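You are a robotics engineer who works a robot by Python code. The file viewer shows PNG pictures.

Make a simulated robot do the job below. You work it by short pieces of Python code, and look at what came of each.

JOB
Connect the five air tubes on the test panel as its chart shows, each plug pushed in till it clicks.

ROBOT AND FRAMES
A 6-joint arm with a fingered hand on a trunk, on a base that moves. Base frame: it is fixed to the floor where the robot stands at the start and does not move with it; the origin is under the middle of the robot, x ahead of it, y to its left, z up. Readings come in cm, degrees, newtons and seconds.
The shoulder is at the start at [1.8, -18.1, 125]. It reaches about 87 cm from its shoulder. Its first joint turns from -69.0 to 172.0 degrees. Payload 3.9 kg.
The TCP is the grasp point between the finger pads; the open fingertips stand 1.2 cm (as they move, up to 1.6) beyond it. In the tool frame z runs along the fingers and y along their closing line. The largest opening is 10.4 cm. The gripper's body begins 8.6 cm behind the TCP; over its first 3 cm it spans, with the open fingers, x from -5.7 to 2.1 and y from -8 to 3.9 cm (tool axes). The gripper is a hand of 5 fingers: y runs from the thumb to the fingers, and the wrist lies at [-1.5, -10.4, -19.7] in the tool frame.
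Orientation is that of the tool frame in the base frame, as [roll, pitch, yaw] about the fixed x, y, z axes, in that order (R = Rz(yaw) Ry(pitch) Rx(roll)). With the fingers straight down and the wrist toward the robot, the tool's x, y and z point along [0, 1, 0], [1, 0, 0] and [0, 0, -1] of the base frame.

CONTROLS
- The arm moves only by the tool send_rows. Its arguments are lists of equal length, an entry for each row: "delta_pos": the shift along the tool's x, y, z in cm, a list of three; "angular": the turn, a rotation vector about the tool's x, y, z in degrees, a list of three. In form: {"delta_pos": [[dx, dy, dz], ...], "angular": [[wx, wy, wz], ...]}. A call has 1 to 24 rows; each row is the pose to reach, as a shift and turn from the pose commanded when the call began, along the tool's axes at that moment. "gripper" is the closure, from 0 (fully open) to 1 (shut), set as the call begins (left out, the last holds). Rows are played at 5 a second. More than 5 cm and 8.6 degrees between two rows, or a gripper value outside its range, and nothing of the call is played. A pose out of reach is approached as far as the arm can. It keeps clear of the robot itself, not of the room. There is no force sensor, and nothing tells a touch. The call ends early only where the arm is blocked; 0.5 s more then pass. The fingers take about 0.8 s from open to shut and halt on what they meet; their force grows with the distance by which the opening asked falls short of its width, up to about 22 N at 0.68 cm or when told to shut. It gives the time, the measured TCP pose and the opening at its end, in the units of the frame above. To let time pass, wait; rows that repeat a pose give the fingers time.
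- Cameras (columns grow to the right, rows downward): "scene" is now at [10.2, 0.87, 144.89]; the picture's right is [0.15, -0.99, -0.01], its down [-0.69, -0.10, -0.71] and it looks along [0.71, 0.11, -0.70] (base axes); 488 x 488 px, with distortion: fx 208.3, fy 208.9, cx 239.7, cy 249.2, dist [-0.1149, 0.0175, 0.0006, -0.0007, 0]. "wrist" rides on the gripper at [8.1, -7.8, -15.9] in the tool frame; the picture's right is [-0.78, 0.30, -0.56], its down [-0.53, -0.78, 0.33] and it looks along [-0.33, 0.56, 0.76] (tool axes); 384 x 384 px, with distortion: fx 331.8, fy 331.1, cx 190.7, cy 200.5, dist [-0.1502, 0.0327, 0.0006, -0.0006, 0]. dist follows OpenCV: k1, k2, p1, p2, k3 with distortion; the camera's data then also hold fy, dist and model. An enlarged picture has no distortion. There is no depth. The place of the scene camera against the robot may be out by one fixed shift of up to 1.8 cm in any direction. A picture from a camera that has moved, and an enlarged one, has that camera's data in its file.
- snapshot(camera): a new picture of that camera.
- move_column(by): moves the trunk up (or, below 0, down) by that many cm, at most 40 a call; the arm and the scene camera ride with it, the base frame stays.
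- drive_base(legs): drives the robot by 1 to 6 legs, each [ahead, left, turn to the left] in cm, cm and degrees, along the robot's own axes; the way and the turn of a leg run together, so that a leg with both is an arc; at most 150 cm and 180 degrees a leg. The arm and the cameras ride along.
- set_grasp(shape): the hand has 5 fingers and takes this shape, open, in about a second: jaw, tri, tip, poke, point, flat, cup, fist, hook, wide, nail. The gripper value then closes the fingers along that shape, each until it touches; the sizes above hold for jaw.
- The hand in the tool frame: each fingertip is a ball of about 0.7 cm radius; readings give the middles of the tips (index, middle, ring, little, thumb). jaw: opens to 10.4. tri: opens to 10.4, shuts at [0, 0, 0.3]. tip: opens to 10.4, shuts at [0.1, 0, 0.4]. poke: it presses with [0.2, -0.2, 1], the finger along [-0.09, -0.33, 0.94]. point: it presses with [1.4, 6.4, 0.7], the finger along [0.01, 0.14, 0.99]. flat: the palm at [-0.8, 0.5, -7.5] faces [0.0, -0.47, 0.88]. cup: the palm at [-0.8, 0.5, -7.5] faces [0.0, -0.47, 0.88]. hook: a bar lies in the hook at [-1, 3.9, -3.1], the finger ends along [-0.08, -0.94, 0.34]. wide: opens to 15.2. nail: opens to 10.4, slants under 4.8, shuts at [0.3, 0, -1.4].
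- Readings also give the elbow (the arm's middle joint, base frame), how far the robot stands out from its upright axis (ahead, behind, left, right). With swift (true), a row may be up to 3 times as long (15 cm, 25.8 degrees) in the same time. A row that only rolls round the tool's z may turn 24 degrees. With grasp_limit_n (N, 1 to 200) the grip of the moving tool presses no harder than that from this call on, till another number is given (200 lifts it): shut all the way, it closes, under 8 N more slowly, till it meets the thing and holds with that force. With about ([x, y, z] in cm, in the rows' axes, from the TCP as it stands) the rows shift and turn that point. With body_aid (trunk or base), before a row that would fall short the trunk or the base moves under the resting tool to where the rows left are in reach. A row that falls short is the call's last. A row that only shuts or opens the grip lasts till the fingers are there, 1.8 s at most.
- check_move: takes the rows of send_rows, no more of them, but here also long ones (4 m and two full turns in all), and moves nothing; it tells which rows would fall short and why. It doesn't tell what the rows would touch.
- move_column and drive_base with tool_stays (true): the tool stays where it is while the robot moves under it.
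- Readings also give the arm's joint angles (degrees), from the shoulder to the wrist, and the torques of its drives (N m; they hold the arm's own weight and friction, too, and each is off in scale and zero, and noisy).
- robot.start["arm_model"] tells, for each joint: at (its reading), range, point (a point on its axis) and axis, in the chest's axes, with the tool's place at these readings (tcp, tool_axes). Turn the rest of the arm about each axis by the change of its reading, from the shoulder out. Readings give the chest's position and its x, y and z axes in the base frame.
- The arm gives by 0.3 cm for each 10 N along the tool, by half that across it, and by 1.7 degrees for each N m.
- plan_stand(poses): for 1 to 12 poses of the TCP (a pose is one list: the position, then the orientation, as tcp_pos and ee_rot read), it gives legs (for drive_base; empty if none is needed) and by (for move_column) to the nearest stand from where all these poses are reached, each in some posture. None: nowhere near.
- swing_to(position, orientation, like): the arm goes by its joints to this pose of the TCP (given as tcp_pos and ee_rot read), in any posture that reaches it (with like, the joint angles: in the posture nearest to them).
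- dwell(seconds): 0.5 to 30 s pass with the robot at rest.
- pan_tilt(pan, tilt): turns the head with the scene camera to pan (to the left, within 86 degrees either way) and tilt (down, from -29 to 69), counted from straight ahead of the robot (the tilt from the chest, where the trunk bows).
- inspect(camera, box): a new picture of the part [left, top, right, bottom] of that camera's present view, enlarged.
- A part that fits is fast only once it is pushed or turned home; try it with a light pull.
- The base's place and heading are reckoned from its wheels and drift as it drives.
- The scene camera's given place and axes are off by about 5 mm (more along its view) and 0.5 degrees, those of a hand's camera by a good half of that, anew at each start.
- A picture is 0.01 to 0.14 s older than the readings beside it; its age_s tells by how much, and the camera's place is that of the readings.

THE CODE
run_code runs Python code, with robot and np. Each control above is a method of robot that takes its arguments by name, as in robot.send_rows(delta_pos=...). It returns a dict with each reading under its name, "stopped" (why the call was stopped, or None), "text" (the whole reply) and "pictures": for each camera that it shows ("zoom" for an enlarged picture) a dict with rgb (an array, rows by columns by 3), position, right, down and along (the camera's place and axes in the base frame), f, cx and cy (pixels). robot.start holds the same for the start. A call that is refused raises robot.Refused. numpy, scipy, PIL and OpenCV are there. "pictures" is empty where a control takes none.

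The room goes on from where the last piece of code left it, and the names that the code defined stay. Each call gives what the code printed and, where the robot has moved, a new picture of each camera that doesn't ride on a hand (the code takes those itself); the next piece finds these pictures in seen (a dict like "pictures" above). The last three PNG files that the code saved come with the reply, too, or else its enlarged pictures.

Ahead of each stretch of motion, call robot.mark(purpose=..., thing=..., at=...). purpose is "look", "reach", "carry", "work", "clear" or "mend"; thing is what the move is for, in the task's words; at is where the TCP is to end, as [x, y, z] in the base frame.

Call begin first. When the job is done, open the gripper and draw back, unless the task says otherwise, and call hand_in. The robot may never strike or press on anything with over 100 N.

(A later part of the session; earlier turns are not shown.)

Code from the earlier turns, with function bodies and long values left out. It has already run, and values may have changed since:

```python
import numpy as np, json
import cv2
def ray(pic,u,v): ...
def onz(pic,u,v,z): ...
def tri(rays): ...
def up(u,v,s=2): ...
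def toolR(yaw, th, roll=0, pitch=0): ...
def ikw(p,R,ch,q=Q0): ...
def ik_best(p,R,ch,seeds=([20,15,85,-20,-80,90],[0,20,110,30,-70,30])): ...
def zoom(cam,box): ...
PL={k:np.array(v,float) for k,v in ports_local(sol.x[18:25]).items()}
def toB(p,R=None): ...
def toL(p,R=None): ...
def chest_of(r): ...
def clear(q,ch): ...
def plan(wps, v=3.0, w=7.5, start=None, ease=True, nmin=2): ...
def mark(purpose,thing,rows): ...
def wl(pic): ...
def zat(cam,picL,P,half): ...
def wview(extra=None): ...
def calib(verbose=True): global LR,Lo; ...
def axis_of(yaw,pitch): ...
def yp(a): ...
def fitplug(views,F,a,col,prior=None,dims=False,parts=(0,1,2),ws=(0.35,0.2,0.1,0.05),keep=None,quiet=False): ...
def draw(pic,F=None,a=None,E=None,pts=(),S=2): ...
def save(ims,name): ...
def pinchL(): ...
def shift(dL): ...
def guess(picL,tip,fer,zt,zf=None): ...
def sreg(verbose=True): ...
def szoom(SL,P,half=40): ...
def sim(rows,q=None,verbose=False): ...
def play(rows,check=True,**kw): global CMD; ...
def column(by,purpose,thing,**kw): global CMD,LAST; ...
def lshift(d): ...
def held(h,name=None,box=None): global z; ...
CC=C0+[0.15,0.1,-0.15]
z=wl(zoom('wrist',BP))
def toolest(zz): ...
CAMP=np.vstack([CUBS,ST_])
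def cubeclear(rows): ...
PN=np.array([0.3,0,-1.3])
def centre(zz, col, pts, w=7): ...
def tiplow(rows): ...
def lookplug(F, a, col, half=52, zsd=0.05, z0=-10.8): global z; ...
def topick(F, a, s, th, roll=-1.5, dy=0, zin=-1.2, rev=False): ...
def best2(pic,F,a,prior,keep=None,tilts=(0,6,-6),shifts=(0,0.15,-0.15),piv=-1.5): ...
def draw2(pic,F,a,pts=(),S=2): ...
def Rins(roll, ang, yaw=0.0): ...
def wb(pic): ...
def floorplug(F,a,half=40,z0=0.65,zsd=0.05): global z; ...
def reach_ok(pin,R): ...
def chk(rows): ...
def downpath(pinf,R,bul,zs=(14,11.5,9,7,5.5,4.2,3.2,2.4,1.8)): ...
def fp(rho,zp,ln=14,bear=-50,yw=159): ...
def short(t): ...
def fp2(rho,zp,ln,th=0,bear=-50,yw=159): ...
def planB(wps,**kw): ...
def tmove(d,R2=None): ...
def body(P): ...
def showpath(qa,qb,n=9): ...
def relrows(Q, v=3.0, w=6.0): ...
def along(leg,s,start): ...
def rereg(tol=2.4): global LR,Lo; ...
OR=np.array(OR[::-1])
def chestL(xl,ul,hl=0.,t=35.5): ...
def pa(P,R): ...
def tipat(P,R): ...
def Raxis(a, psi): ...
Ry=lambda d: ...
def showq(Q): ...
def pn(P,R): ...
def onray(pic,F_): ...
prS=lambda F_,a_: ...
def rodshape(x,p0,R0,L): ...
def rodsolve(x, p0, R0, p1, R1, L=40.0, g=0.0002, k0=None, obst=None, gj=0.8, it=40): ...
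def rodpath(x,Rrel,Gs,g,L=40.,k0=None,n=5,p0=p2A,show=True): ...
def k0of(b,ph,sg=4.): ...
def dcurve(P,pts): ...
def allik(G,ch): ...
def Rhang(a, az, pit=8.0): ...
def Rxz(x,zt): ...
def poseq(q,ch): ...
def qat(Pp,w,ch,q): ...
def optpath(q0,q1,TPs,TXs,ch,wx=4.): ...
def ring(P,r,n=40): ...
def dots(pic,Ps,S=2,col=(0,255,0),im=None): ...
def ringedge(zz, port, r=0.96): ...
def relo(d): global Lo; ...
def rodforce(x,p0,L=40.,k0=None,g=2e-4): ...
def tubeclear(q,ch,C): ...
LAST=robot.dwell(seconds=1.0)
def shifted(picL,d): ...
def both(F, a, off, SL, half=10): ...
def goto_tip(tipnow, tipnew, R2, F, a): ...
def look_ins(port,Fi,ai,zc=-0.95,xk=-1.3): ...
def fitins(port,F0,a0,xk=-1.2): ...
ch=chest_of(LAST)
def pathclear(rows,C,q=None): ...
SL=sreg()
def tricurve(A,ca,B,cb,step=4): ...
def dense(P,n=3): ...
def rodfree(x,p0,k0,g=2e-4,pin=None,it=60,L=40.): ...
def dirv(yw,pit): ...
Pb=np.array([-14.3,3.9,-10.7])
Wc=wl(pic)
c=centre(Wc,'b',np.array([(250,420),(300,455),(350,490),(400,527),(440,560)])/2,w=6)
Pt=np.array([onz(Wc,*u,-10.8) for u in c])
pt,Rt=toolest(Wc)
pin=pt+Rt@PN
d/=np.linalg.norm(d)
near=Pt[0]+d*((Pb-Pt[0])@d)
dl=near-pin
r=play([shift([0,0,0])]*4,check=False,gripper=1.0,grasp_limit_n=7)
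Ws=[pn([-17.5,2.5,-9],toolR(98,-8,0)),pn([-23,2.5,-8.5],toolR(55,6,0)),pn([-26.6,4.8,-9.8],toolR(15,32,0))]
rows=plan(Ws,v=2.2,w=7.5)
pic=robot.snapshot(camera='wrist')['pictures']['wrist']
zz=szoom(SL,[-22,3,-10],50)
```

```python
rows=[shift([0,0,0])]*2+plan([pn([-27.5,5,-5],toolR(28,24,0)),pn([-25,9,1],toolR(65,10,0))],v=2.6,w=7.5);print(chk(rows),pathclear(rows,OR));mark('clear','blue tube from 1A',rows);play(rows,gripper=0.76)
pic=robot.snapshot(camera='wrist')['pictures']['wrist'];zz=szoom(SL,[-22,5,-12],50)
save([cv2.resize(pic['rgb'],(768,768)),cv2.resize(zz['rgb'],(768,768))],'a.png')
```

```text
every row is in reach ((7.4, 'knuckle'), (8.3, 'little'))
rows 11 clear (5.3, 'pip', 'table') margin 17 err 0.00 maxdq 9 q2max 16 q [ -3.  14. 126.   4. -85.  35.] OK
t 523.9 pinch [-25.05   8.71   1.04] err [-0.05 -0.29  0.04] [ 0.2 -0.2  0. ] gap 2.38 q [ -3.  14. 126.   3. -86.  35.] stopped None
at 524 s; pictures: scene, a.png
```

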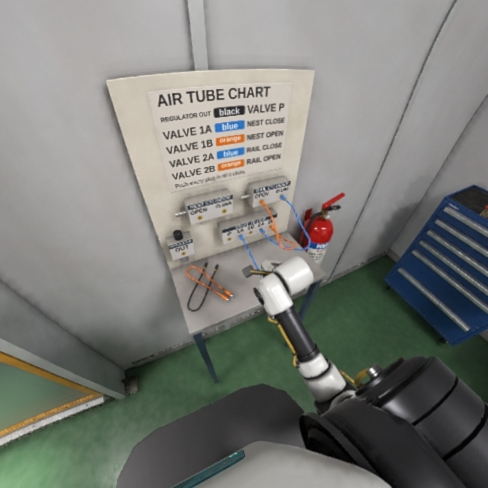

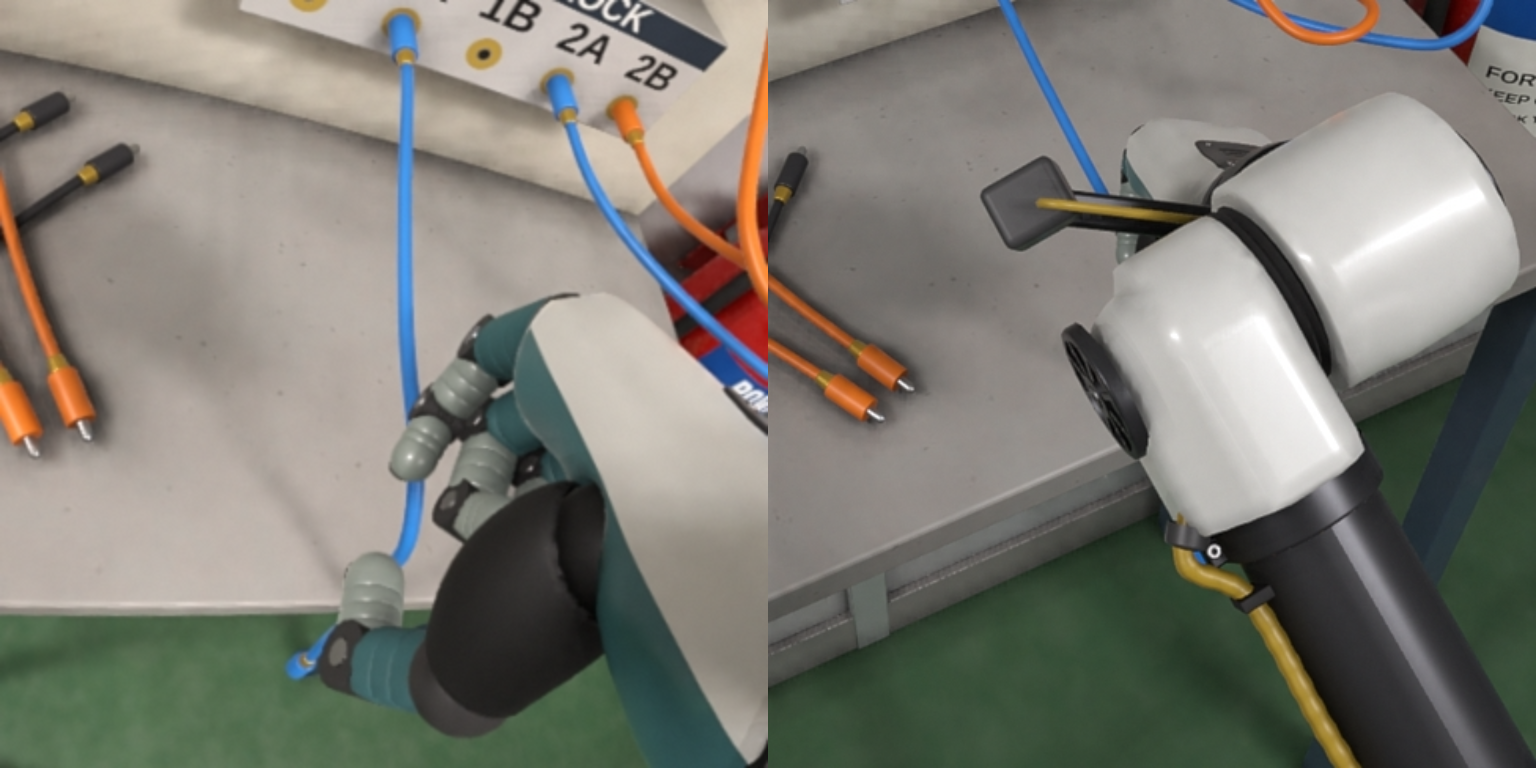

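```python
pic=wview();calib();SL=sreg();Wd=wl(pic)
OP=[]
for tip,fer in [((36,452),(4,372)),((86,434),(56,360))]:
    F0,a0=guess(Wd,tip,fer,-10.85);zs=szoom(SL,F0-1.2*a0,12);zw=wl(zat('wrist',Wd,F0-1.2*a0,40))
    F_,a_=fitplug([zw,zs],F0,a0,'o',parts=(0,1,2,3),prior=lambda F,a:np.r_[(F[2]+10.8)/0.1,np.degrees(np.arcsin(a[2]))/3]);OP.append((F_,a_,draw(zw,F_,a_),draw(zs,F_,a_)))
save([cv2.resize(i,(480,480)) for o in OP for i in o[2:]],'a.png')
(F1,a1),(F2_,a2_)=OP[0][:2],OP[1][:2];lf=np.cross([0,0,1],a1);print('neighbour: along %.2f lateral %.2f'%((F2_-F1)@a1,(F2_-F1)@lf),'at pinch',((F2_-2*a2_)-(F1-2*a1))@lf)
```

```text
ports seen ['1B']
views 21 rms 0.39 dt [-0.091 -0.374 -0.241] [0.041 0.03  0.037] dr [-0.434 -0.071 -0.055] s 0.0019 
 Lo [67.437  6.497 97.329] [0.271 0.126 0.19 ] [ 0.262 -0.091 -6.12 ] last e [-0.001  0.    -0.001] [ 0.002  0.004 -0.001]
scene reg ['1B', 'NC', 'NO', 'P', 'REG'] [-0.   -0.14  0.16] [ 0.1  -0.03  0.2 ] rms 0.65
fit F [-18.62  19.16 -10.52] yaw,pitch [-150.5   -3.4] [] sd [0.01 0.01 0.02 0.33 1.23] n [29, 39] rms 0.72
fit F [-17.7   17.13 -10.49] yaw,pitch [-153.8   -3.7] [] sd [0.01 0.01 0.03 0.37 1.41] n [37, 38] rms 0.84
neighbour: along 0.20 lateral 2.22 at pinch 2.3341957815630257
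at 524 s; pictures: a.png
```

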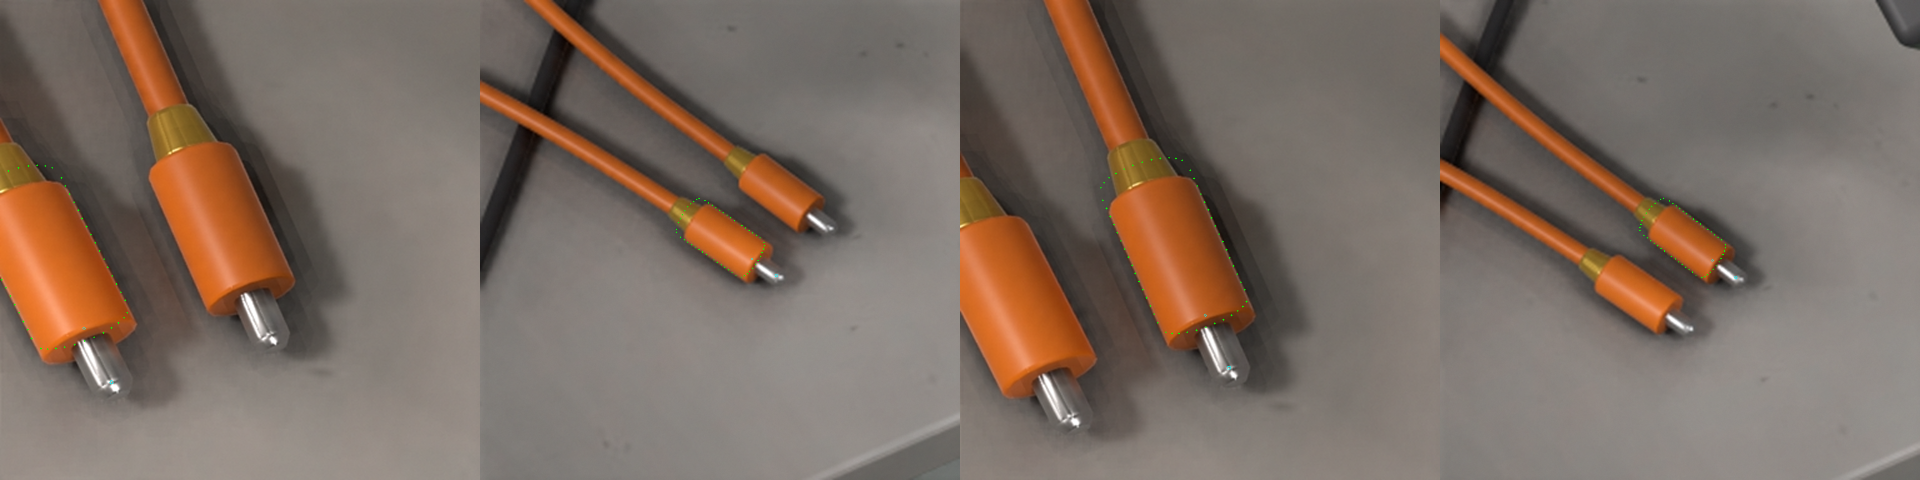

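```python
zz=szoom(SL,[-13,21,-10.7],18);ims=[]
for i in (0,1):
    F0,a0=OP[i][:2];F0=F0+0.25*a0+[0,0,-0.2];zs=szoom(SL,F0-1.2*a0,12);b=best2(zs,F0,a0,lambda F,a:np.r_[(F[2]+10.78)/0.03,(a[2]+0.02)/0.03]);print(b[0].round(2),np.round(yp(b[1]),1),round(b[2]));OP[i]=b[:2]
(F1,a1),(F2_,a2_)=OP
am=(a1+a2_)*[1,1,0];am/=np.linalg.norm(am);mid=(F1+F2_)/2
Pn=mid-6.5*am;Pn[2]=-10.65;lf=np.cross([0,0,1],am)
save([dots(zz,[Pn+am*s for s in np.arange(-2,4.1,0.5)]+[F1,F2_],col=(0,0,255))],'a.png');print(Pn,yp(am))
```

```text
Traceback (most recent call last):
  File "code186", line 50, in best2
    a_=a*np.cos(np.radians(t))+e1*np.sin(np.radians(t));res_.append(fit2(pic,F+piv*a-piv*a_+sh*a_,a_,prior,keep,img=img))
                                                                    ~~~~^^^^^^^^^^^^^^^^^^^^^^^^^^^^^^^^^^^^^^^^^^^^^^^^
  File "code186", line 37, in fit2
    ppc=pic['f']/((x[:3]-pic['position'])@pic['along']);E=gedges(pic,img,x[:3],axis_of(*x[3:5]),max(2,wc*ppc),keep);ks=sorted(set(e[0] for e in E))
                                                          ~~~~~~^^^^^^^^^^^^^^^^^^^^^^^^^^^^^^^^^^^^^^^^^^^^^^^^^^^
  File "code186", line 20, in gedges
    C=curves(pic,F,a);V=visible(pic,F,a,C);out=[];ss=np.arange(-w-1.5,w+1.51,0.25);N=img.shape[0]
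  File "code191", line 14, in curves
    C=_curves(pic,F,a);C.update(fer(pic,F,a,*FER));va,d,e1,e2=frame(pic,F,a)
                                ~~~^^^^^^^^^^^^^^
TypeError: 'tuple' object is not callable
at 524 s; pictures: 1726_zoom.png, 1727_zoom.png
```

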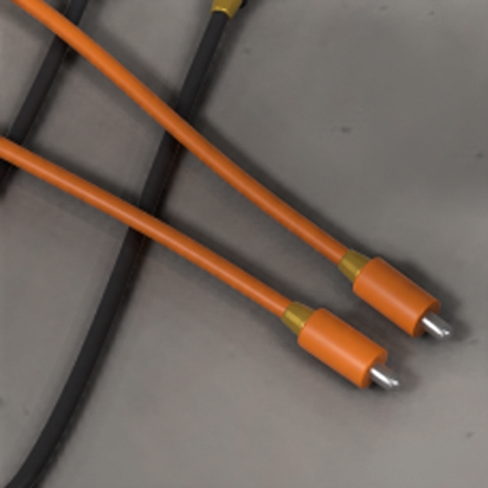

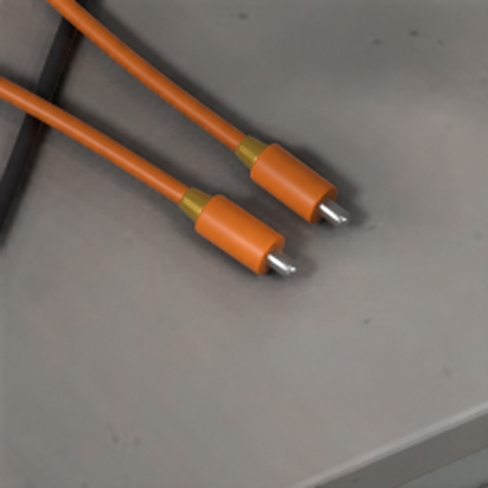

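```python
import linecache
src=''.join(linecache.getlines('code191'))
exec(src[src.index('def fer('):src.index('def ff(')])
import types,dis,builtins,re
def gnames(co):
    s={i.argval for i in dis.get_instructions(co) if i.opname=='LOAD_GLOBAL'}
    for c_ in co.co_consts:
        if isinstance(c_,types.CodeType): s|=gnames(c_)
    return s
num=lambda f:int(re.sub(r'\D','',f.__code__.co_filename) or 0)
FN={n:f for n,f in list(globals().items()) if isinstance(f,types.FunctionType) and f.__code__.co_filename.startswith('code')}
first=num(rodshape);USED={}
for n,f in FN.items():
    if num(f)<first:
        for g_n in gnames(f.__code__):
            v=globals().get(g_n,getattr(builtins,g_n,None))
            if g_n in FN and num(FN[g_n])>=first: print('redefined',g_n,'used by',n)
            if not callable(v) and not isinstance(v,types.ModuleType): USED.setdefault(g_n,[]).append(n)
print(first,{k_:v[:4] for k_,v in USED.items()});print(sorted(FN))
```

```text
redefined dcurve used by ff
redefined Rhang used by follow
redefined ring used by drawr
redefined dcurve used by fm
313 {'T0R': ['fk'], 'PT': ['fk'], 'AX': ['fk'], 'T0p': ['fk'], 'Q0': ['fk'], 'RG': ['ik', 'margin', 'lowest'], 'CH0R': ['chest_at'], 'CH0p': ['chest_at'], 'robot': ['zoom', 'mark', 'wview', 'look'], 'PORT': ['port_obs'], 'cams': ['unpack'], 'op': ['unpack'], 'Rp': ['unpack'], 'mk': ['unpack'], 'ck': ['unpack'], 'Lo': ['toB', 'toL', 'calib', 'newstand'], 'LR': ['toB', 'toL', 'calib', 'perr'], 'PZ': ['gpose', 'perr', 'pinchL', '_play'], 'J': ['q_of'], 'BOX': ['clear', 'rescale', 'boxd', 'addplug'], 'XL': ['plug_pinch', 'calib', 'rescale', 'init'], 'CMD': ['plan', 'rel', 'play', 'perr'], 'LAST': ['sim', 'wview', 'perr', 'pinchL'], 'CAL': ['wcam', 'calib', 'tpic', 'toolest'], 'PL': ['ports_in', 'wview', 'calib',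 'rescale'], 'WV': ['wview', 'addobs', 'calib'], 'STAND': ['wview', 'calib', 'newstand', 'rereg'], 'LS0': ['calib', 'newstand', 'rereg'], 'LS': ['calib', 'newstand', 'rereg'], 'C': ['rescale', 'sl', 'occl'], 'ZTAB': ['rescale'], 'DIM': ['outline', 'edges', 'fitplug', 'draw'], 'pic': ['toolcam', 'look'], 'TC': ['tpic', 'toolest'], 'bx': ['f_', 'probe', 'floorpose', 'fp2'], 'bh': ['f_', 'probe', 'floorpose', 'fp'], 'ch': ['f_', 'occl', 'solveq', 'lowest'], 'by': ['f_', 'probe', 'floorpose', 'fp2'], 'z': ['look', 'held', 'track', 'inport'], 'L': ['look'], 'SC': ['sgiven'], 'F': ['ff'], 'T_': ['ff', 'fm'], 'a': ['ff'], 'yw': ['follow'], 'pc': ['follow'], 'qb': ['jpath'], 'qa': ['jpath'], 'cen': ['cost'], 'ZT': ['zpinch', 'gz', 'tiplow'], 'PN': ['pn', 'npose', 'lookplug', 'topick'], 'BH': ['hz', 'held', 'track', 'inhand'], 'TIP': ['tipG', 'held', 'tipP', 'tipnow'], 'cr': ['cube'], 'CUBE': ['insR'], 'CC': ['insR', 'leanR', 'showpath', 'showq'], 'CAMP': ['cubeclear', 'minlean'], 'FS': ['rep'], 'T0q': ['rep', 'tips3', 'pin3', 'stat'], 'aS': ['rep'], 'ims': ['rep', 'stat'], 'U': ['keep', 'kp'], 'n_': ['keep', 'kp'], 'P_': ['pr'], 'S_': ['cv'], 'c': ['fm'], 'T6': ['fm'], 'E4': ['fm'], 'M': ['fm'], 'FER': ['curves'], 'PA': ['pose_about', 'pin3', 'stat', 'atp'], 'PIN': ['_curves', '_visible'], 'ZTOP': ['edgekeep'], 'ah': ['stat', 'atp'], 'Fh': ['stat', 'atp'], 'BLK': ['edgemask', 'hidden'], 'BLOCK': ['edgemask', 'hidden'], 'WR': ['floorpose', 'fp2', 'showq'], 'rad': ['downpath'], 'bias': ['tipat'], 't_': ['tipat'], 'ag2': ['prS'], 'oS': ['prS'], 'dS': ['prS']}
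['Raxis', 'Rdown', 'Rhang', 'Rins', 'Rx', 'Rxz', 'Ry', 'Rz', 'U2', '_curves', '_inhand', '_outline', '_play', '_visible', 'addobs', 'addplug', 'aim', 'allik', 'along', 'arcleg', 'atp', 'atport', 'axis_of', 'best2', 'body', 'both', 'boxd', 'bpose', 'calib', 'camR', 'carry', 'centre', 'chestL', 'chest_at', 'chest_of', 'chest_trav', 'chk', 'circ', 'clear', 'column', 'cost', 'cube', 'cubeclear', 'curves', 'cv', 'cv2_', 'dcurve', 'dense', 'detJ', 'dirv', 'dots', 'downpath', 'draw', 'draw2', 'drawr', 'drive', 'edgefit', 'edgekeep', 'edgemask', 'edges', 'eul', 'f_', 'ff', 'fit2', 'fitins', 'fitplug', 'fk', 'fl', 'flat', 'floorplug', 'floorpose', 'fm', 'follow', 'force', 'fp', 'fp2', 'frame', 'fromtool', 'gedges', 'gl', 'gnames', 'goto_tip', 'gp', 'gpose', 'grab', 'guess', 'gz', 'held', 'hidden', 'hz', 'ik', 'ik_best', 'ikw', 'info', 'inhand', 'inhand2', 'init', 'inport', 'insR', 'intool', 'jpath', 'jplan', 'jrows', 'k0of', 'keep', 'kp', 'lean', 'leanR', 'leany', 'like', 'loadpic', 'logR', 'look', 'look_ins', 'lookplug', 'lowest', 'lpic', 'lpose', 'lshift', 'margin', 'mark', 'minlean', 'nc', 'ncoord', 'newstand', 'npose', 'num', 'occl', 'ok', 'onfloor', 'onplane', 'onray', 'onz', 'optpath', 'ortho', 'outline', 'pa', 'path_ik', 'pathclear', 'pathq', 'perr', 'pin3', 'pinchL', 'pj', 'plan', 'planB', 'play', 'plug_pinch', 'pn', 'port_obs', 'ports_in', 'ports_local', 'pose_about', 'pose_of', 'poseq', 'pprior', 'pr', 'prS', 'probe', 'proj', 'pz', 'q_of', 'qat', 'qrows', 'ray', 'reach_ok', 'refit', 'rel', 'relo', 'relrows', 'rep', 'rereg', 'rescale', 'ring', 'ringedge', 'rings', 'rod', 'rodforce', 'rodfree', 'rodpath', 'rodshape', 'rodsolve', 'sB', 'save', 'score', 'seat2', 'seated', 'seg3', 'sgiven', 'shift', 'shifted', 'short', 'show', 'showpath', 'showq', 'side', 'sim', 'sl', 'solveq',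 'spheres', 'sreg', 'stat', 'swing', 'swingsim', 'szoom', 'tipG', 'tipP', 'tipat', 'tipest', 'tiplow', 'tipnow', 'tips3', 'tipsL', 'tmove', 'toB', 'toL', 'toolR', 'toolcam', 'toolest', 'topick', 'tpic', 'track', 'tri', 'tricurve', 'tshift', 'tube3d', 'tubeclear', 'tubefit', 'tubepts', 'unpack', 'up', 'upv', 'visible', 'wb', 'wcam', 'wl', 'wview', 'yp', 'zat', 'zoom', 'zpinch']
at 524 s; pictures: none, as the robot has not moved
```

```python
zz=szoom(SL,[-13,21,-10.7],18)
for i in (0,1):
    F0,a0=OP[i][:2];F0=F0+0.25*a0+[0,0,-0.2];zs=szoom(SL,F0-1.2*a0,12);b=best2(zs,F0,a0,lambda F,a:np.r_[(F[2]+10.78)/0.03,(a[2]+0.02)/0.03]);print(b[0].round(2),np.round(yp(b[1]),1),round(b[2]));OP[i]=b[:2]
(F1,a1),(F2_,a2_)=OP
am=(a1+a2_)*[1,1,0];am/=np.linalg.norm(am);mid=(F1+F2_)/2
Pn=mid-6.5*am;Pn[2]=-10.65;lf=np.cross([0,0,1],am)
save([dots(zz,[Pn+am*s for s in np.arange(-2,4.1,0.5)]+[F1,F2_],col=(0,0,255))],'a.png');print(Pn,yp(am))
```

```text
[-18.74  18.97 -10.78] [-151.3   -2.1] 106
[-17.83  16.91 -10.78] [-154.6   -1.4] 106
[-12.499  20.895 -10.65 ] [-152.959   -0.   ]
at 524 s; pictures: a.png
```

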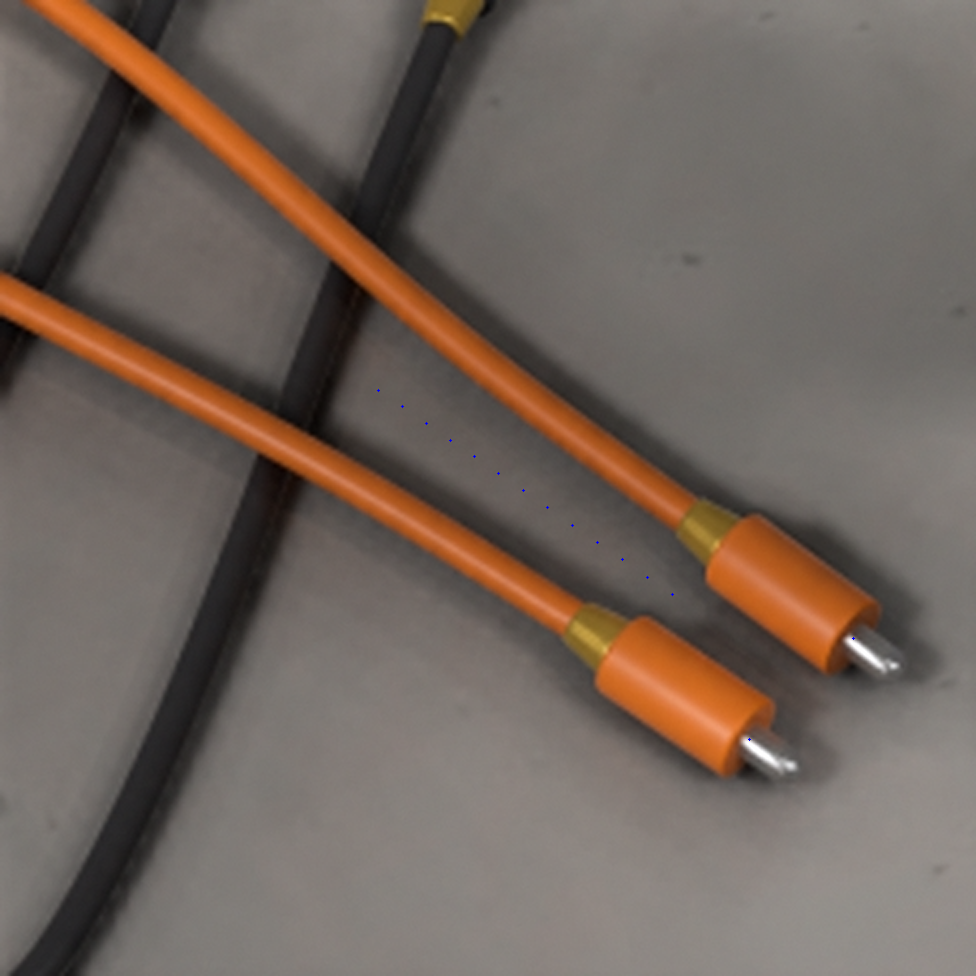

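```python
Rn_=toolR(117,2,-2.5);Pn=mid-6.7*am;Pn[2]=-10.62
Ws=[pn([-16,18,-2],toolR(103,5,-2)),pn(Pn+[0,0,2.2],Rn_)];rows=plan(Ws,v=3,w=7.5);print(chk(rows),cubeclear(rows));mark('reach','orange tube: part its two plugs',rows);play(rows,gripper=0.97)
pic=robot.snapshot(camera='wrist')['pictures']['wrist'];We=wl(pic);pt,Rt=toolest(We);print(pt+Rt@PN,LAST['fingertips'])
save([dots(We,[Pn+am*s for s in np.arange(-2,4.1,0.5)]+[F1,F2_],col=(0,0,255))],'a.png')
```

```text
every row is in reach (16.63002685205604, 'table')
rows 9 clear (6.8, 'pip', 'table') margin 20 err 0.00 maxdq 9 q2max 12 q [ 19.  -0.  87.  19. -71. -27.] OK
t 526.8 pinch [-12.38  20.73  -8.45] err [-0.07 -0.25 -0.03] [0.  0.2 0.1] gap 0.32 q [ 19.  -1.  88.  19. -72. -27.] stopped None
[-12.296  20.76   -8.428] [[0.42, 0.78, -1.33], [-0.86, -0.46, -4.64], [-2.55, -0.67, -5.64], [-3.56, -0.79, -6.2], [0.33, -0.82, -1.45]]
at 527 s; pictures: scene, a.png
```

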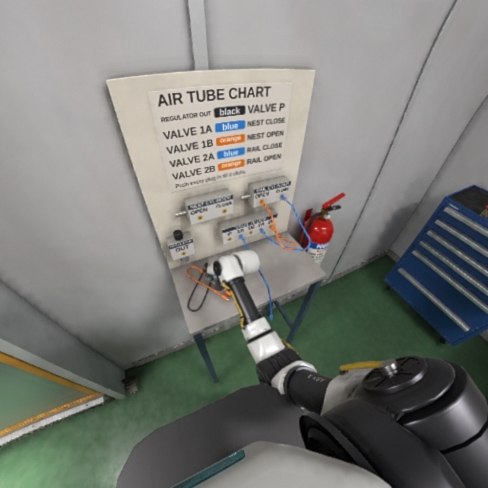

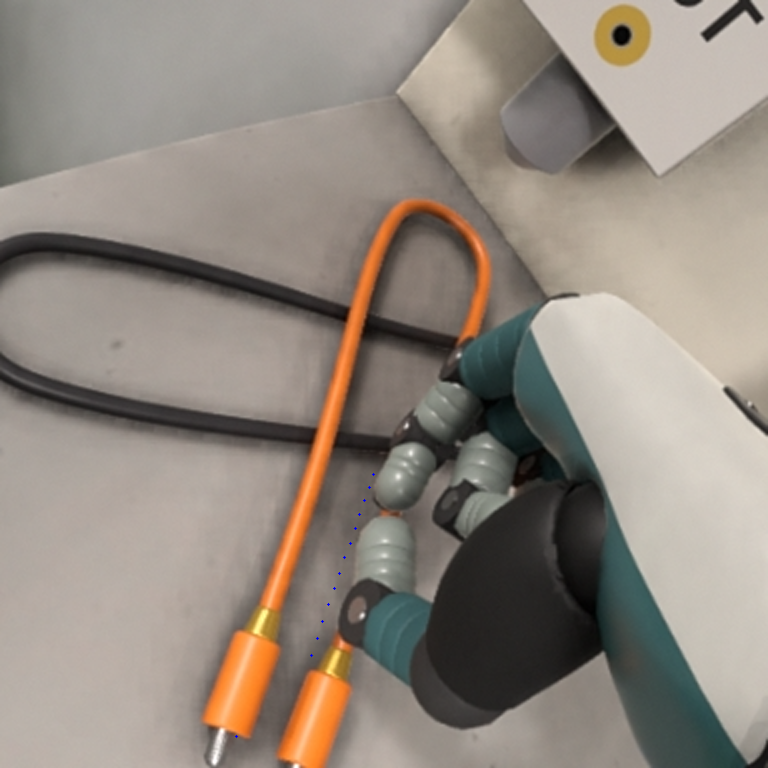

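```python
A_=[onz(We,*up(*u),-10.72) for u in [(269,606),(343,641)]];B_=[onz(We,*up(*u),-10.6) for u in [(300,520),(388,513)]];m0=(A_[0]+A_[1])/2;print(np.round(A_,2),np.round(B_,2))
tg=m0-3.5*am;pin=pt+Rt@np.array([0.37,0,-1.3]);dl=tg-pin;dl[2]=-10.62-(-8.44);print(tg,dl)
e=axis_of(132,0);G1=lshift(dl);G2=(G1[0]+3.6*e,G1[1]);G3=(G2[0]-0.4*e+[0,0,3.0],G1[1])
rows=plan([G1],v=1.1)+plan([G2],v=1.3,start=toB(*G1))+plan([G3],v=1.6,start=toB(*G2),ease=False);print(chk(rows));mark('work','orange tube: part its two plugs',rows);play(rows)
pic=robot.snapshot(camera='wrist')['pictures']['wrist'];We=wl(pic);zz=szoom(SL,[-14,22,-10.7],30)
save([cv2.resize(pic['rgb'],(768,768)),cv2.resize(zz['rgb'],(768,768))],'a.png')
```

```text
[[-15.95  20.92 -10.72]
 [-14.81  18.76 -10.72]] [[-13.68  22.22 -10.6 ]
 [-11.    20.64 -10.6 ]]
[-12.265  21.432 -10.72 ] [ 0.063  0.61  -2.18 ]
every row is in reach
rows 10 clear (4.6, 'pip', 'table') margin 17 err 0.01 maxdq 3 q2max -0 q [ 15.  -5.  94.  14. -74. -26.] OK
t 529.2 pinch [-14.62  23.75  -7.74] err [-0.22 -0.23 -0.14] [0.  0.2 0.1] gap 0.32 q [ 15.  -6.  94.  14. -74. -26.] stopped None
at 529 s; pictures: scene, a.png
```

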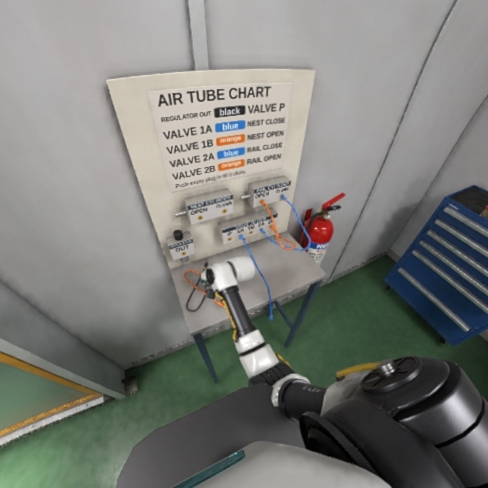

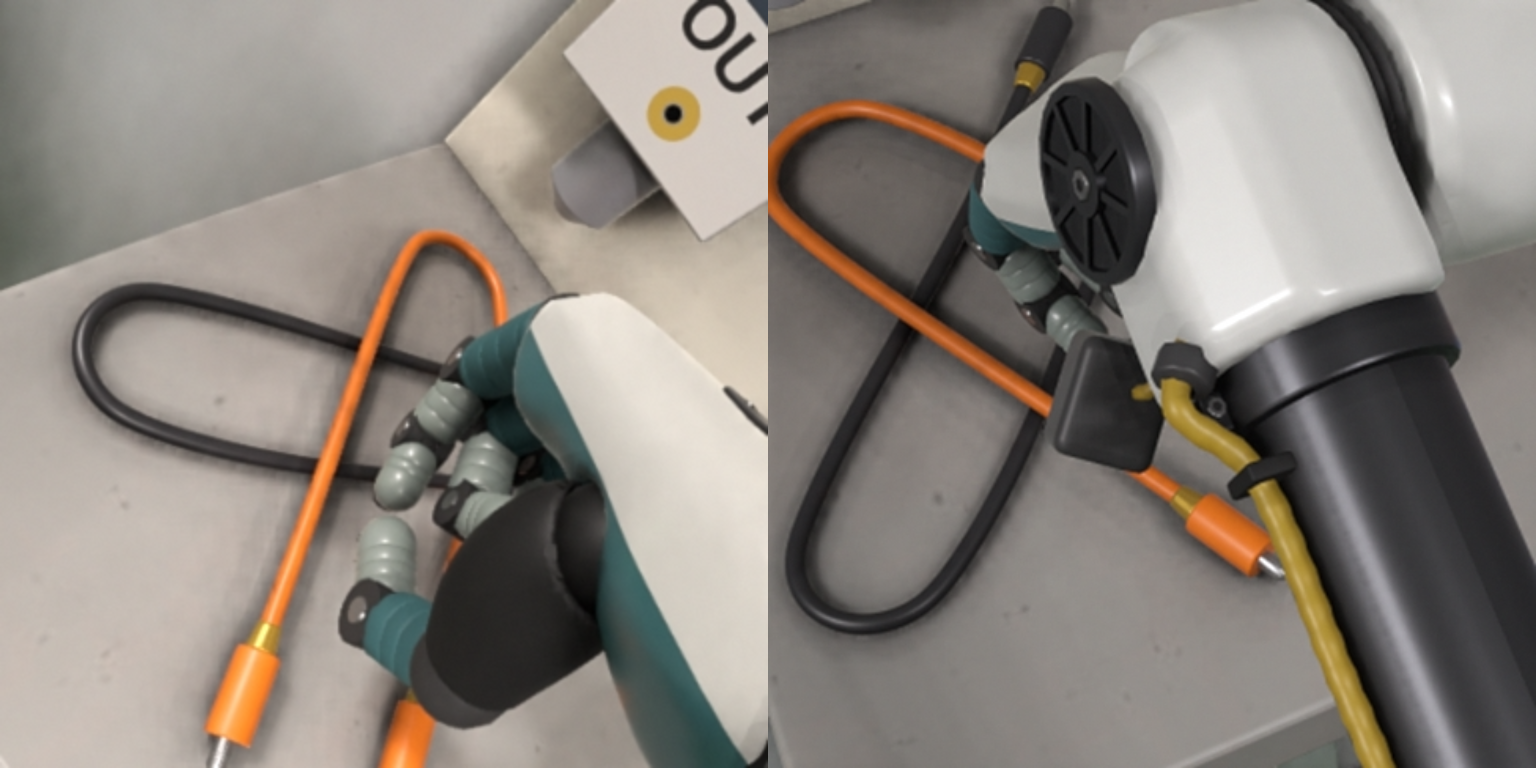

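```python
F0,a0=guess(We,(217,762),(265,637),-10.8);held.col='o';F1,a1=lookplug(F0,a0,'o');im=z['im']
zw=z;b=best2(zw,F1,a1,lambda F,a:np.r_[(F[2]+10.78)/0.05,(a[2]+0.02)/0.03]);F1,a1=b[:2];print(F1,yp(a1),b[2]);save([draw2(zw,F1,a1)],'a.png')
print('O2 ferrule',onz(We,*up(412,694),-10.75),'O1',F1-2.75*a1)
for th in (2,5,8):
    G=topick(F1,a1,1.9,th,roll=-2.5,zin=-1.15);q,er=ik_best(*toB(*G),ch,seeds=[[45,0,45,35,-107,-115]]);print(th,q.round(0),round(er,2),clear(q,ch),tubeclear(q,ch,OR))
```

```text
plug [-20.87  21.57 -10.82] [-151.1   -5.1] n 56 | tool F [ 1.37 -6.75  1.79] [-0.034 -0.998  0.044] at pinch [  0.3  -38.38   3.18]
[-20.868  21.567 -10.839] [-151.714   -3.441] 86.71563802019266
O2 ferrule [-15.7    18.444 -10.75 ] O1 [-18.45   22.867 -10.674]
2 [  38.    0.   56.   37. -112. -110.] 0.01 (np.float64(4.5), 'pip', 'table') (10.1, 'motor')
5 [  40.   -0.   51.   35. -112. -109.] 0.0 (np.float64(4.4), 'little', 'table') (10.8, 'motor')
8 [  43.   -1.   45.   33. -112. -109.] 0.0 (np.float64(3.4), 'motor', 'nest') (11.4, 'motor')
at 529 s; pictures: a.png
```

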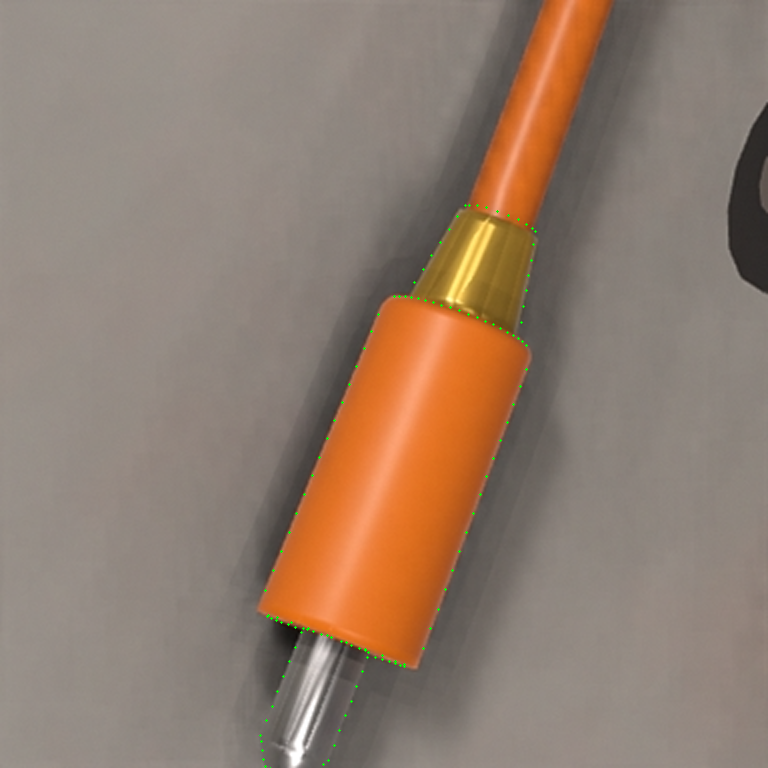

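```python
print(LAST['trunk travel left (down, up)'],toL(np.array([*LAST['robot x, y, heading'][:2],0]))[:2])
for dt in (0,1.6):
  c2_=(ch[0]+[0,0,dt],ch[1])
  for dy in (0,-6):
    out=[]
    for h in (0,2):
        G=topick(F1,a1,1.9,5,roll=-2.5,zin=-1.15,dy=dy);q,er=ik_best(*toB(G[0]+[0,0,h],G[1]),c2_,seeds=[[45,0,45,35,-107,-115]]);out.append((q.round(0).astype(int).tolist(),round(er,2)))
    print(dt,dy,out)
CW=[pn([-19.2,22.5,-10.7],toolR(205,5,-2.5)),pn([-20,22.5,-5],toolR(190,8,-12)),pn([-20,23,2],toolR(150,18,-15)),pn([-18,24,9],toolR(100,28,-5)),pn([-15,20,11],toolR(50,32,0)),pn([-12,10,9],toolR(15,30,5)),pn([-9,3,4],toolR(0,22,12)),pa(PL['1B']+[-5,0,0],Rins(16,14))]
q=ik_best(*toB(*CW[0]),ch,seeds=[[45,0,45,35,-107,-115]])[0]
for G in CW:
    q,er=ikw(*toB(*G),ch,q);print(q.round(0),round(er,2),clear(q,ch),tubeclear(q,ch,OR),round(cubeclear([toB(*G)])[0],1))
```

```text
[-44.0, 1.7] [-66.039  36.555]
0 0 [([40, 0, 51, 35, -112, -109], np.float64(0.0)), ([39, 0, 57, 36, -115, -106], np.float64(0.36))]
0 -6 [([38, 1, 56, 38, -111, -103], np.float64(0.01)), ([37, 1, 61, 39, -114, -100], np.float64(0.0))]
1.6 0 [([41, 0, 46, 34, -108, -112], np.float64(0.0)), ([40, 0, 52, 35, -113, -109], np.float64(0.0))]
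1.6 -6 [([38, 1, 51, 37, -107, -106], np.float64(0.0)), ([37, 1, 57, 38, -111, -103], np.float64(0.01))]
[  39.    1.   54.   37. -111. -106.] 0.01 (np.float64(4.4), 'little', 'table') (9.7, 'motor') 14.7
[  33.    8.   71.   59. -115.  -82.] 0.02 (np.float64(7.9), 'motor', 'nest') (5.1, 'motor') 16.7
[ 20.  17. 100.  71. -95. -36.] 0.0 (np.float64(13.8), 'wrist', 'plugRO') (5.1, 'wrist') 22.6
[ 15.   7. 121.  35. -92.  15.] 0.01 (np.float64(13.9), 'knuckle', 'nest') (16.2, 'wrist') 25.9
[ 17. -13. 120. -14. -88.  44.] 0.0 (np.float64(12.5), 'pip', 'nest') (15.9, 'little') 22.0
[ 23.  -4. 104. -28. -91.  77.] 0.01 (np.float64(11.4), 'pip', 'nest') (7.8, 'little') 14.4
[ 31.   6.  83. -19. -94.  92.] 0.0 (np.float64(5.6), 'cam', 'nest') (0.7, 'knuckle') 6.2
[ 43.  10.  58. -13. -88.  90.] 0.0 (np.float64(0.8), 'cam', 'rod1') (-0.4, 'palm') 1.2
at 529 s; pictures: none, as the robot has not moved
```

```python
zs=szoom(SL,pinchL()[0]+[1,1,3],14);zw=wl(zoom('wrist',[150,130,310,290]));pt,Rt=toolest(zw)
save([cv2.resize(zw['rgb'],None,fx=2,fy=2,interpolation=cv2.INTER_CUBIC),cv2.resize(zs['rgb'],None,fx=2,fy=2,interpolation=cv2.INTER_CUBIC)],'a.png')
print(CAMP.round(1),CC)
for rl in (-40,-35,-30,-25,0,20,30,35,40,45):
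    G=pa(PL['P']+[-2,0,0],Rins(rl,15));q,er=ik_best(*toB(*G),ch,seeds=[[47,4,57,6,-92,98]]);print(rl,clear(q,ch),[round(cubeclear([toB(*pa(PL['P']+[-2,0,0],Rins(rl,l)))])[0],1) for l in (12,15,18,21,24,27,30)])
```

```text
[[ 10.4  -8.4 -17.5]
 [ 10.2  -8.1 -17.1]
 [ 10.1  -7.8 -16.6]
 [  9.9  -7.5 -16.2]
 [  9.7  -7.2 -15.8]
 [ 10.1  -8.8 -17.3]
 [  9.9  -8.5 -16.9]
 [  9.8  -8.2 -16.5]
 [  9.6  -7.9 -16. ]
 [  9.4  -7.6 -15.6]
 [  9.8  -9.2 -17.1]
 [  9.7  -8.9 -16.7]
 [  9.5  -8.6 -16.3]
 [  9.3  -8.3 -15.9]
 [  9.1  -8.  -15.4]
 [  9.5  -9.7 -16.9]
 [  9.4  -9.4 -16.5]
 [  9.2  -9.1 -16.1]
 [  9.   -8.8 -15.7]
 [  8.8  -8.5 -15.3]
 [  9.2 -10.1 -16.7]
 [  9.1  -9.8 -16.3]
 [  8.9  -9.5 -15.9]
 [  8.7  -9.2 -15.5]
 [  8.5  -8.9 -15.1]
 [ 10.   -8.2 -17.8]
 [  9.8  -7.9 -17.4]
 [  9.6  -7.6 -16.9]
 [  9.4  -7.3 -16.5]
 [  9.3  -7.  -16.1]
 [  9.7  -8.7 -17.6]
 [  9.   -7.4 -15.9]
 [  9.4  -9.1 -17.4]
 [  8.7  -7.9 -15.7]
 [  9.1  -9.5 -17.2]
 [  8.4  -8.3 -15.6]
 [  8.8  -9.9 -17.1]
 [  8.6  -9.6 -16.6]
 [  8.5  -9.3 -16.2]
 [  8.3  -9.  -15.8]
 [  8.1  -8.7 -15.4]
 [  9.6  -8.1 -18.1]
 [  9.4  -7.8 -17.7]
 [  9.2  -7.5 -17.3]
 [  9.   -7.2 -16.8]
 [  8.8  -6.8 -16.4]
 [  9.3  -8.5 -17.9]
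 [  8.5  -7.3 -16.2]
 [  9.   -8.9 -17.7]
 [  8.2  -7.7 -16. ]
 [  8.7  -9.3 -17.5]
 [  8.   -8.1 -15.9]
 [  8.4  -9.8 -17.4]
 [  8.2  -9.5 -16.9]
 [  8.   -9.2 -16.5]
 [  7.8  -8.9 -16.1]
 [  7.7  -8.6 -15.7]
 [  9.1  -7.9 -18.4]
 [  9.   -7.6 -18. ]
 [  8.8  -7.3 -17.6]
 [  8.6  -7.  -17.1]
 [  8.4  -6.7 -16.7]
 [  8.8  -8.3 -18.2]
 [  8.1  -7.1 -16.5]
 [  8.6  -8.8 -18. ]
 [  7.8  -7.5 -16.4]
 [  8.3  -9.2 -17.8]
 [  7.5  -8.  -16.2]
 [  8.   -9.6 -17.7]
 [  7.8  -9.3 -17.2]
 [  7.6  -9.  -16.8]
 [  7.4  -8.7 -16.4]
 [  7.2  -8.4 -16. ]
 [  8.7  -7.7 -18.7]
 [  8.5  -7.4 -18.3]
 [  8.3  -7.1 -17.9]
 [  8.2  -6.8 -17.4]
 [  8.   -6.5 -17. ]
 [  8.4  -8.2 -18.5]
 [  8.2  -7.9 -18.1]
 [  8.1  -7.6 -17.7]
 [  7.9  -7.3 -17.3]
 [  7.7  -6.9 -16.8]
 [  8.1  -8.6 -18.3]
 [  7.9  -8.3 -17.9]
 [  7.8  -8.  -17.5]
 [  7.6  -7.7 -17.1]
 [  7.4  -7.4 -16.7]
 [  7.8  -9.  -18.2]
 [  7.7  -8.7 -17.7]
 [  7.5  -8.4 -17.3]
 [  7.3  -8.1 -16.9]
 [  7.1  -7.8 -16.5]
 [  7.5  -9.5 -18. ]
 [  7.4  -9.1 -17.6]
 [  7.2  -8.8 -17.1]
 [  7.   -8.5 -16.7]
 [  6.8  -8.2 -16.3]
 [  7.6  -7.8 -16.9]
 [  7.6  -8.9 -16.9]
 [  7.6  -8.3 -16.3]
 [  7.6  -8.3 -17.4]
 [  6.6  -7.8 -16.9]
 [  6.6  -8.9 -16.9]
 [  6.6  -8.3 -16.3]
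 [  6.6  -8.3 -17.4]
 [  5.6  -7.8 -16.9]
 [  5.6  -8.9 -16.9]
 [  5.6  -8.3 -16.3]
 [  5.6  -8.3 -17.4]
 [  4.6  -7.8 -16.9]
 [  4.6  -8.9 -16.9]
 [  4.6  -8.3 -16.3]
 [  4.6  -8.3 -17.4]
 [  3.6  -7.8 -16.9]
 [  3.6  -8.9 -16.9]
 [  3.6  -8.3 -16.3]
 [  3.6  -8.3 -17.4]
 [  2.6  -7.8 -16.9]
 [  2.6  -8.9 -16.9]
 [  2.6  -8.3 -16.3]
 [  2.6  -8.3 -17.4]
 [  1.6  -7.8 -16.9]
 [  1.6  -8.9 -16.9]
 [  1.6  -8.3 -16.3]
 [  1.6  -8.3 -17.4]] [  8.616  -8.311 -16.888]
-40 (np.float64(-1.3), 'cam', 'rod2') [-1.3, -1.4, -1.1, -0.6, 0.3, 1.1, 1.9]
-35 (np.float64(-1.9), 'cam', 'knob') [-0.6, -0.8, -0.7, -0.1, 0.7, 1.6, 2.5]
-30 (np.float64(-0.7), 'cam', 'knob') [0.1, 0.2, 0.4, 0.5, 0.9, 1.1, 1.6]
-25 (np.float64(-1.2), 'cam', 'nest') [-0.7, -0.8, -0.7, -0.4, -0.3, 0.3, 1.2]
0 (np.float64(-2.3), 'cam', 'nest') [-2.8, -2.8, -2.4, -1.5, -0.6, 0.3, 1.2]
20 (np.float64(-2.3), 'cam', 'nest') [-2.6, -2.3, -1.9, -1.4, -0.6, 0.3, 1.2]
30 (np.float64(-2.3), 'cam', 'nest') [-2.2, -2.1, -1.5, -0.9, -0.4, 0.4, 1.3]
35 (np.float64(-1.5), 'cam', 'nest') [-0.7, -0.5, -0.4, -0.3, 0.2, 0.9, 1.8]
40 (np.float64(-0.8), 'pip', 'plug1A') [0.3, 0.4, 0.6, 0.9, 1.3, 1.7, 2.3]
45 (np.float64(-1.0), 'cam', 'rod1') [-0.4, -0.3, -0.1, 0.1, 1.0, 1.8, 2.7]
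at 529 s; pictures: a.png
```

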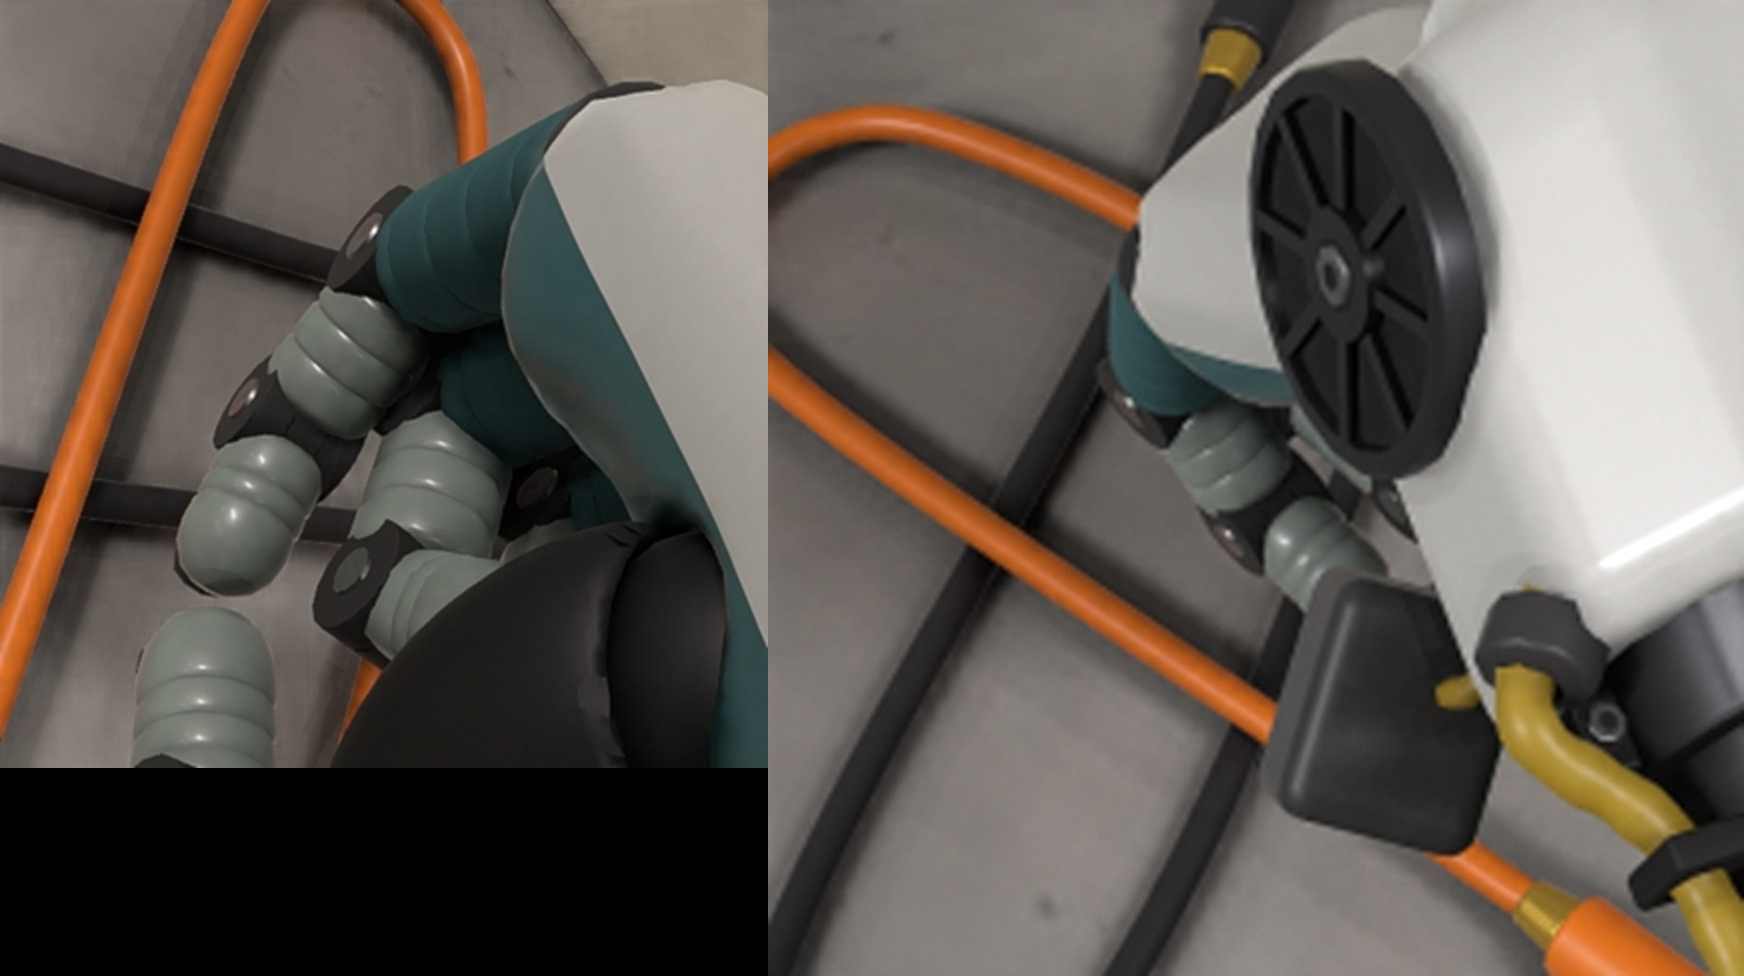

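```python
for nm,uw,us in [('DIP',(243,402),(1232,541)),('PIP',(368,235),(1128,403)),('midDIP',(351,570),(1386,497))]:
    P_,e=tri([ray(zw,*up(*uw)),ray(zs,*up(us[0]-768,us[1]))]);print(nm,(Rt.T@(P_-pt)).round(2),np.round(e,2))
print(LAST['fingertips'])
```

```text
DIP [ 1.33  1.99 -1.99] [0.12 0.12]
PIP [ 1.27  3.97 -3.51] [0.11 0.11]
midDIP [-0.91  1.04 -1.63] [0.05 0.05]
[[0.41, 0.96, -1.32], [-0.86, -0.46, -4.64], [-2.55, -0.67, -5.64], [-3.56, -0.79, -6.2], [0.33, -0.82, -1.45]]
at 529 s; pictures: none, as the robot has not moved
```

```python
column(1.6,'reach','orange tube plug');ch=chest_of(LAST)
G=topick(F1,a1,1.9,5,roll=-2.5,zin=-1.15,dy=-4);Gh=(G[0]+[0,0,1.9],G[1])
qh,er=ik_best(*toB(*Gh),ch,seeds=[[38,1,55,38,-110,-104]]);print(qh.round(0),er)
Ws=[pn([-17.5,23.3,-7],toolR(165,4,-3)),Gh];rows=plan(Ws,v=2.5,w=8);print(chk(rows),tiplow(rows));mark('reach','orange tube plug',rows);play(rows,gripper=0.8)
F1,a1=lookplug(F1,a1,'o');im=z['im'];pic=robot.snapshot(camera='wrist')['pictures']['wrist'];save([im,cv2.resize(pic['rgb'],(768,768))],'a.png')
```

```text
t 530.2 [55.67, 31.53, 90.06] [-45.6, 0.1] [ 15.  -6.  94.  14. -74. -26.] gap 0.32
[  38.    1.   59.   38. -115. -102.] 0.0005721510105370435
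every row is in reach 4.2
rows 12 clear (5.4, 'motor', 'nest') margin 0 err 0.00 maxdq 8 q2max 4 q [  38.    1.   59.   38. -115. -102.] NOT OK
Traceback (most recent call last):
  File "code398", line 4, in <module>
    Ws=[pn([-17.5,23.3,-7],toolR(165,4,-3)),Gh];rows=plan(Ws,v=2.5,w=8);print(chk(rows),tiplow(rows));mark('reach','orange tube plug',rows);play(rows,gripper=0.8)
                                                                                                                                            ~~~~^^^^^^^^^^^^^^^^^^
  File "code49", line 17, in play
    if not sim.ok: raise RuntimeError('plan not ok')
                   ^^^^^^^^^^^^^^^^^^^^^^^^^^^^^^^^^
RuntimeError: plan not ok
at 530 s; pictures: scene
```

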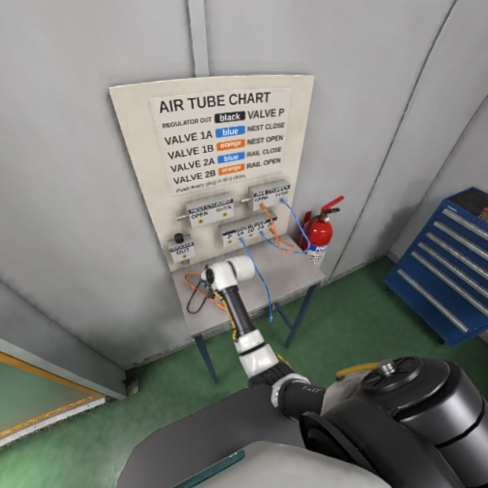

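```python
Gh=(G[0]+[0,0,0.3],G[1]);print(Gh[0]+Gh[1]@PN)
Ws=[pn([-17.5,23.3,-7],toolR(165,4,-3)),Gh];rows=plan(Ws,v=2.5,w=8);print(chk(rows),tiplow(rows));mark('reach','orange tube plug',rows);play(rows,gripper=0.8)
F1,a1=lookplug(F1,a1,'o');im=z['im'];pic=robot.snapshot(camera='wrist')['pictures']['wrist'];save([im,cv2.resize(pic['rgb'],(768,768))],'a.png')
```

```text
[-19.299  22.793  -8.842]
every row is in reach 2.6
rows 12 clear (5.4, 'motor', 'nest') margin 3 err 0.00 maxdq 8 q2max 4 q [  39.    1.   55.   37. -112. -105.] OK
t 532.8 pinch [-19.19  22.63  -8.89] err [ 0.12 -0.15 -0.05] [ 0.2 -0.5 -0.1] gap 2.01 q [  38.    0.   57.   37. -112. -104.] stopped None
plug [-21.02  21.73 -10.82] [-151.7   -4. ] n 46 | tool F [ 2.34 -0.4   0.97] [ 0.987 -0.074  0.143] at pinch [ 0.3  -0.24  0.68]
at 533 s; pictures: scene, a.png
```

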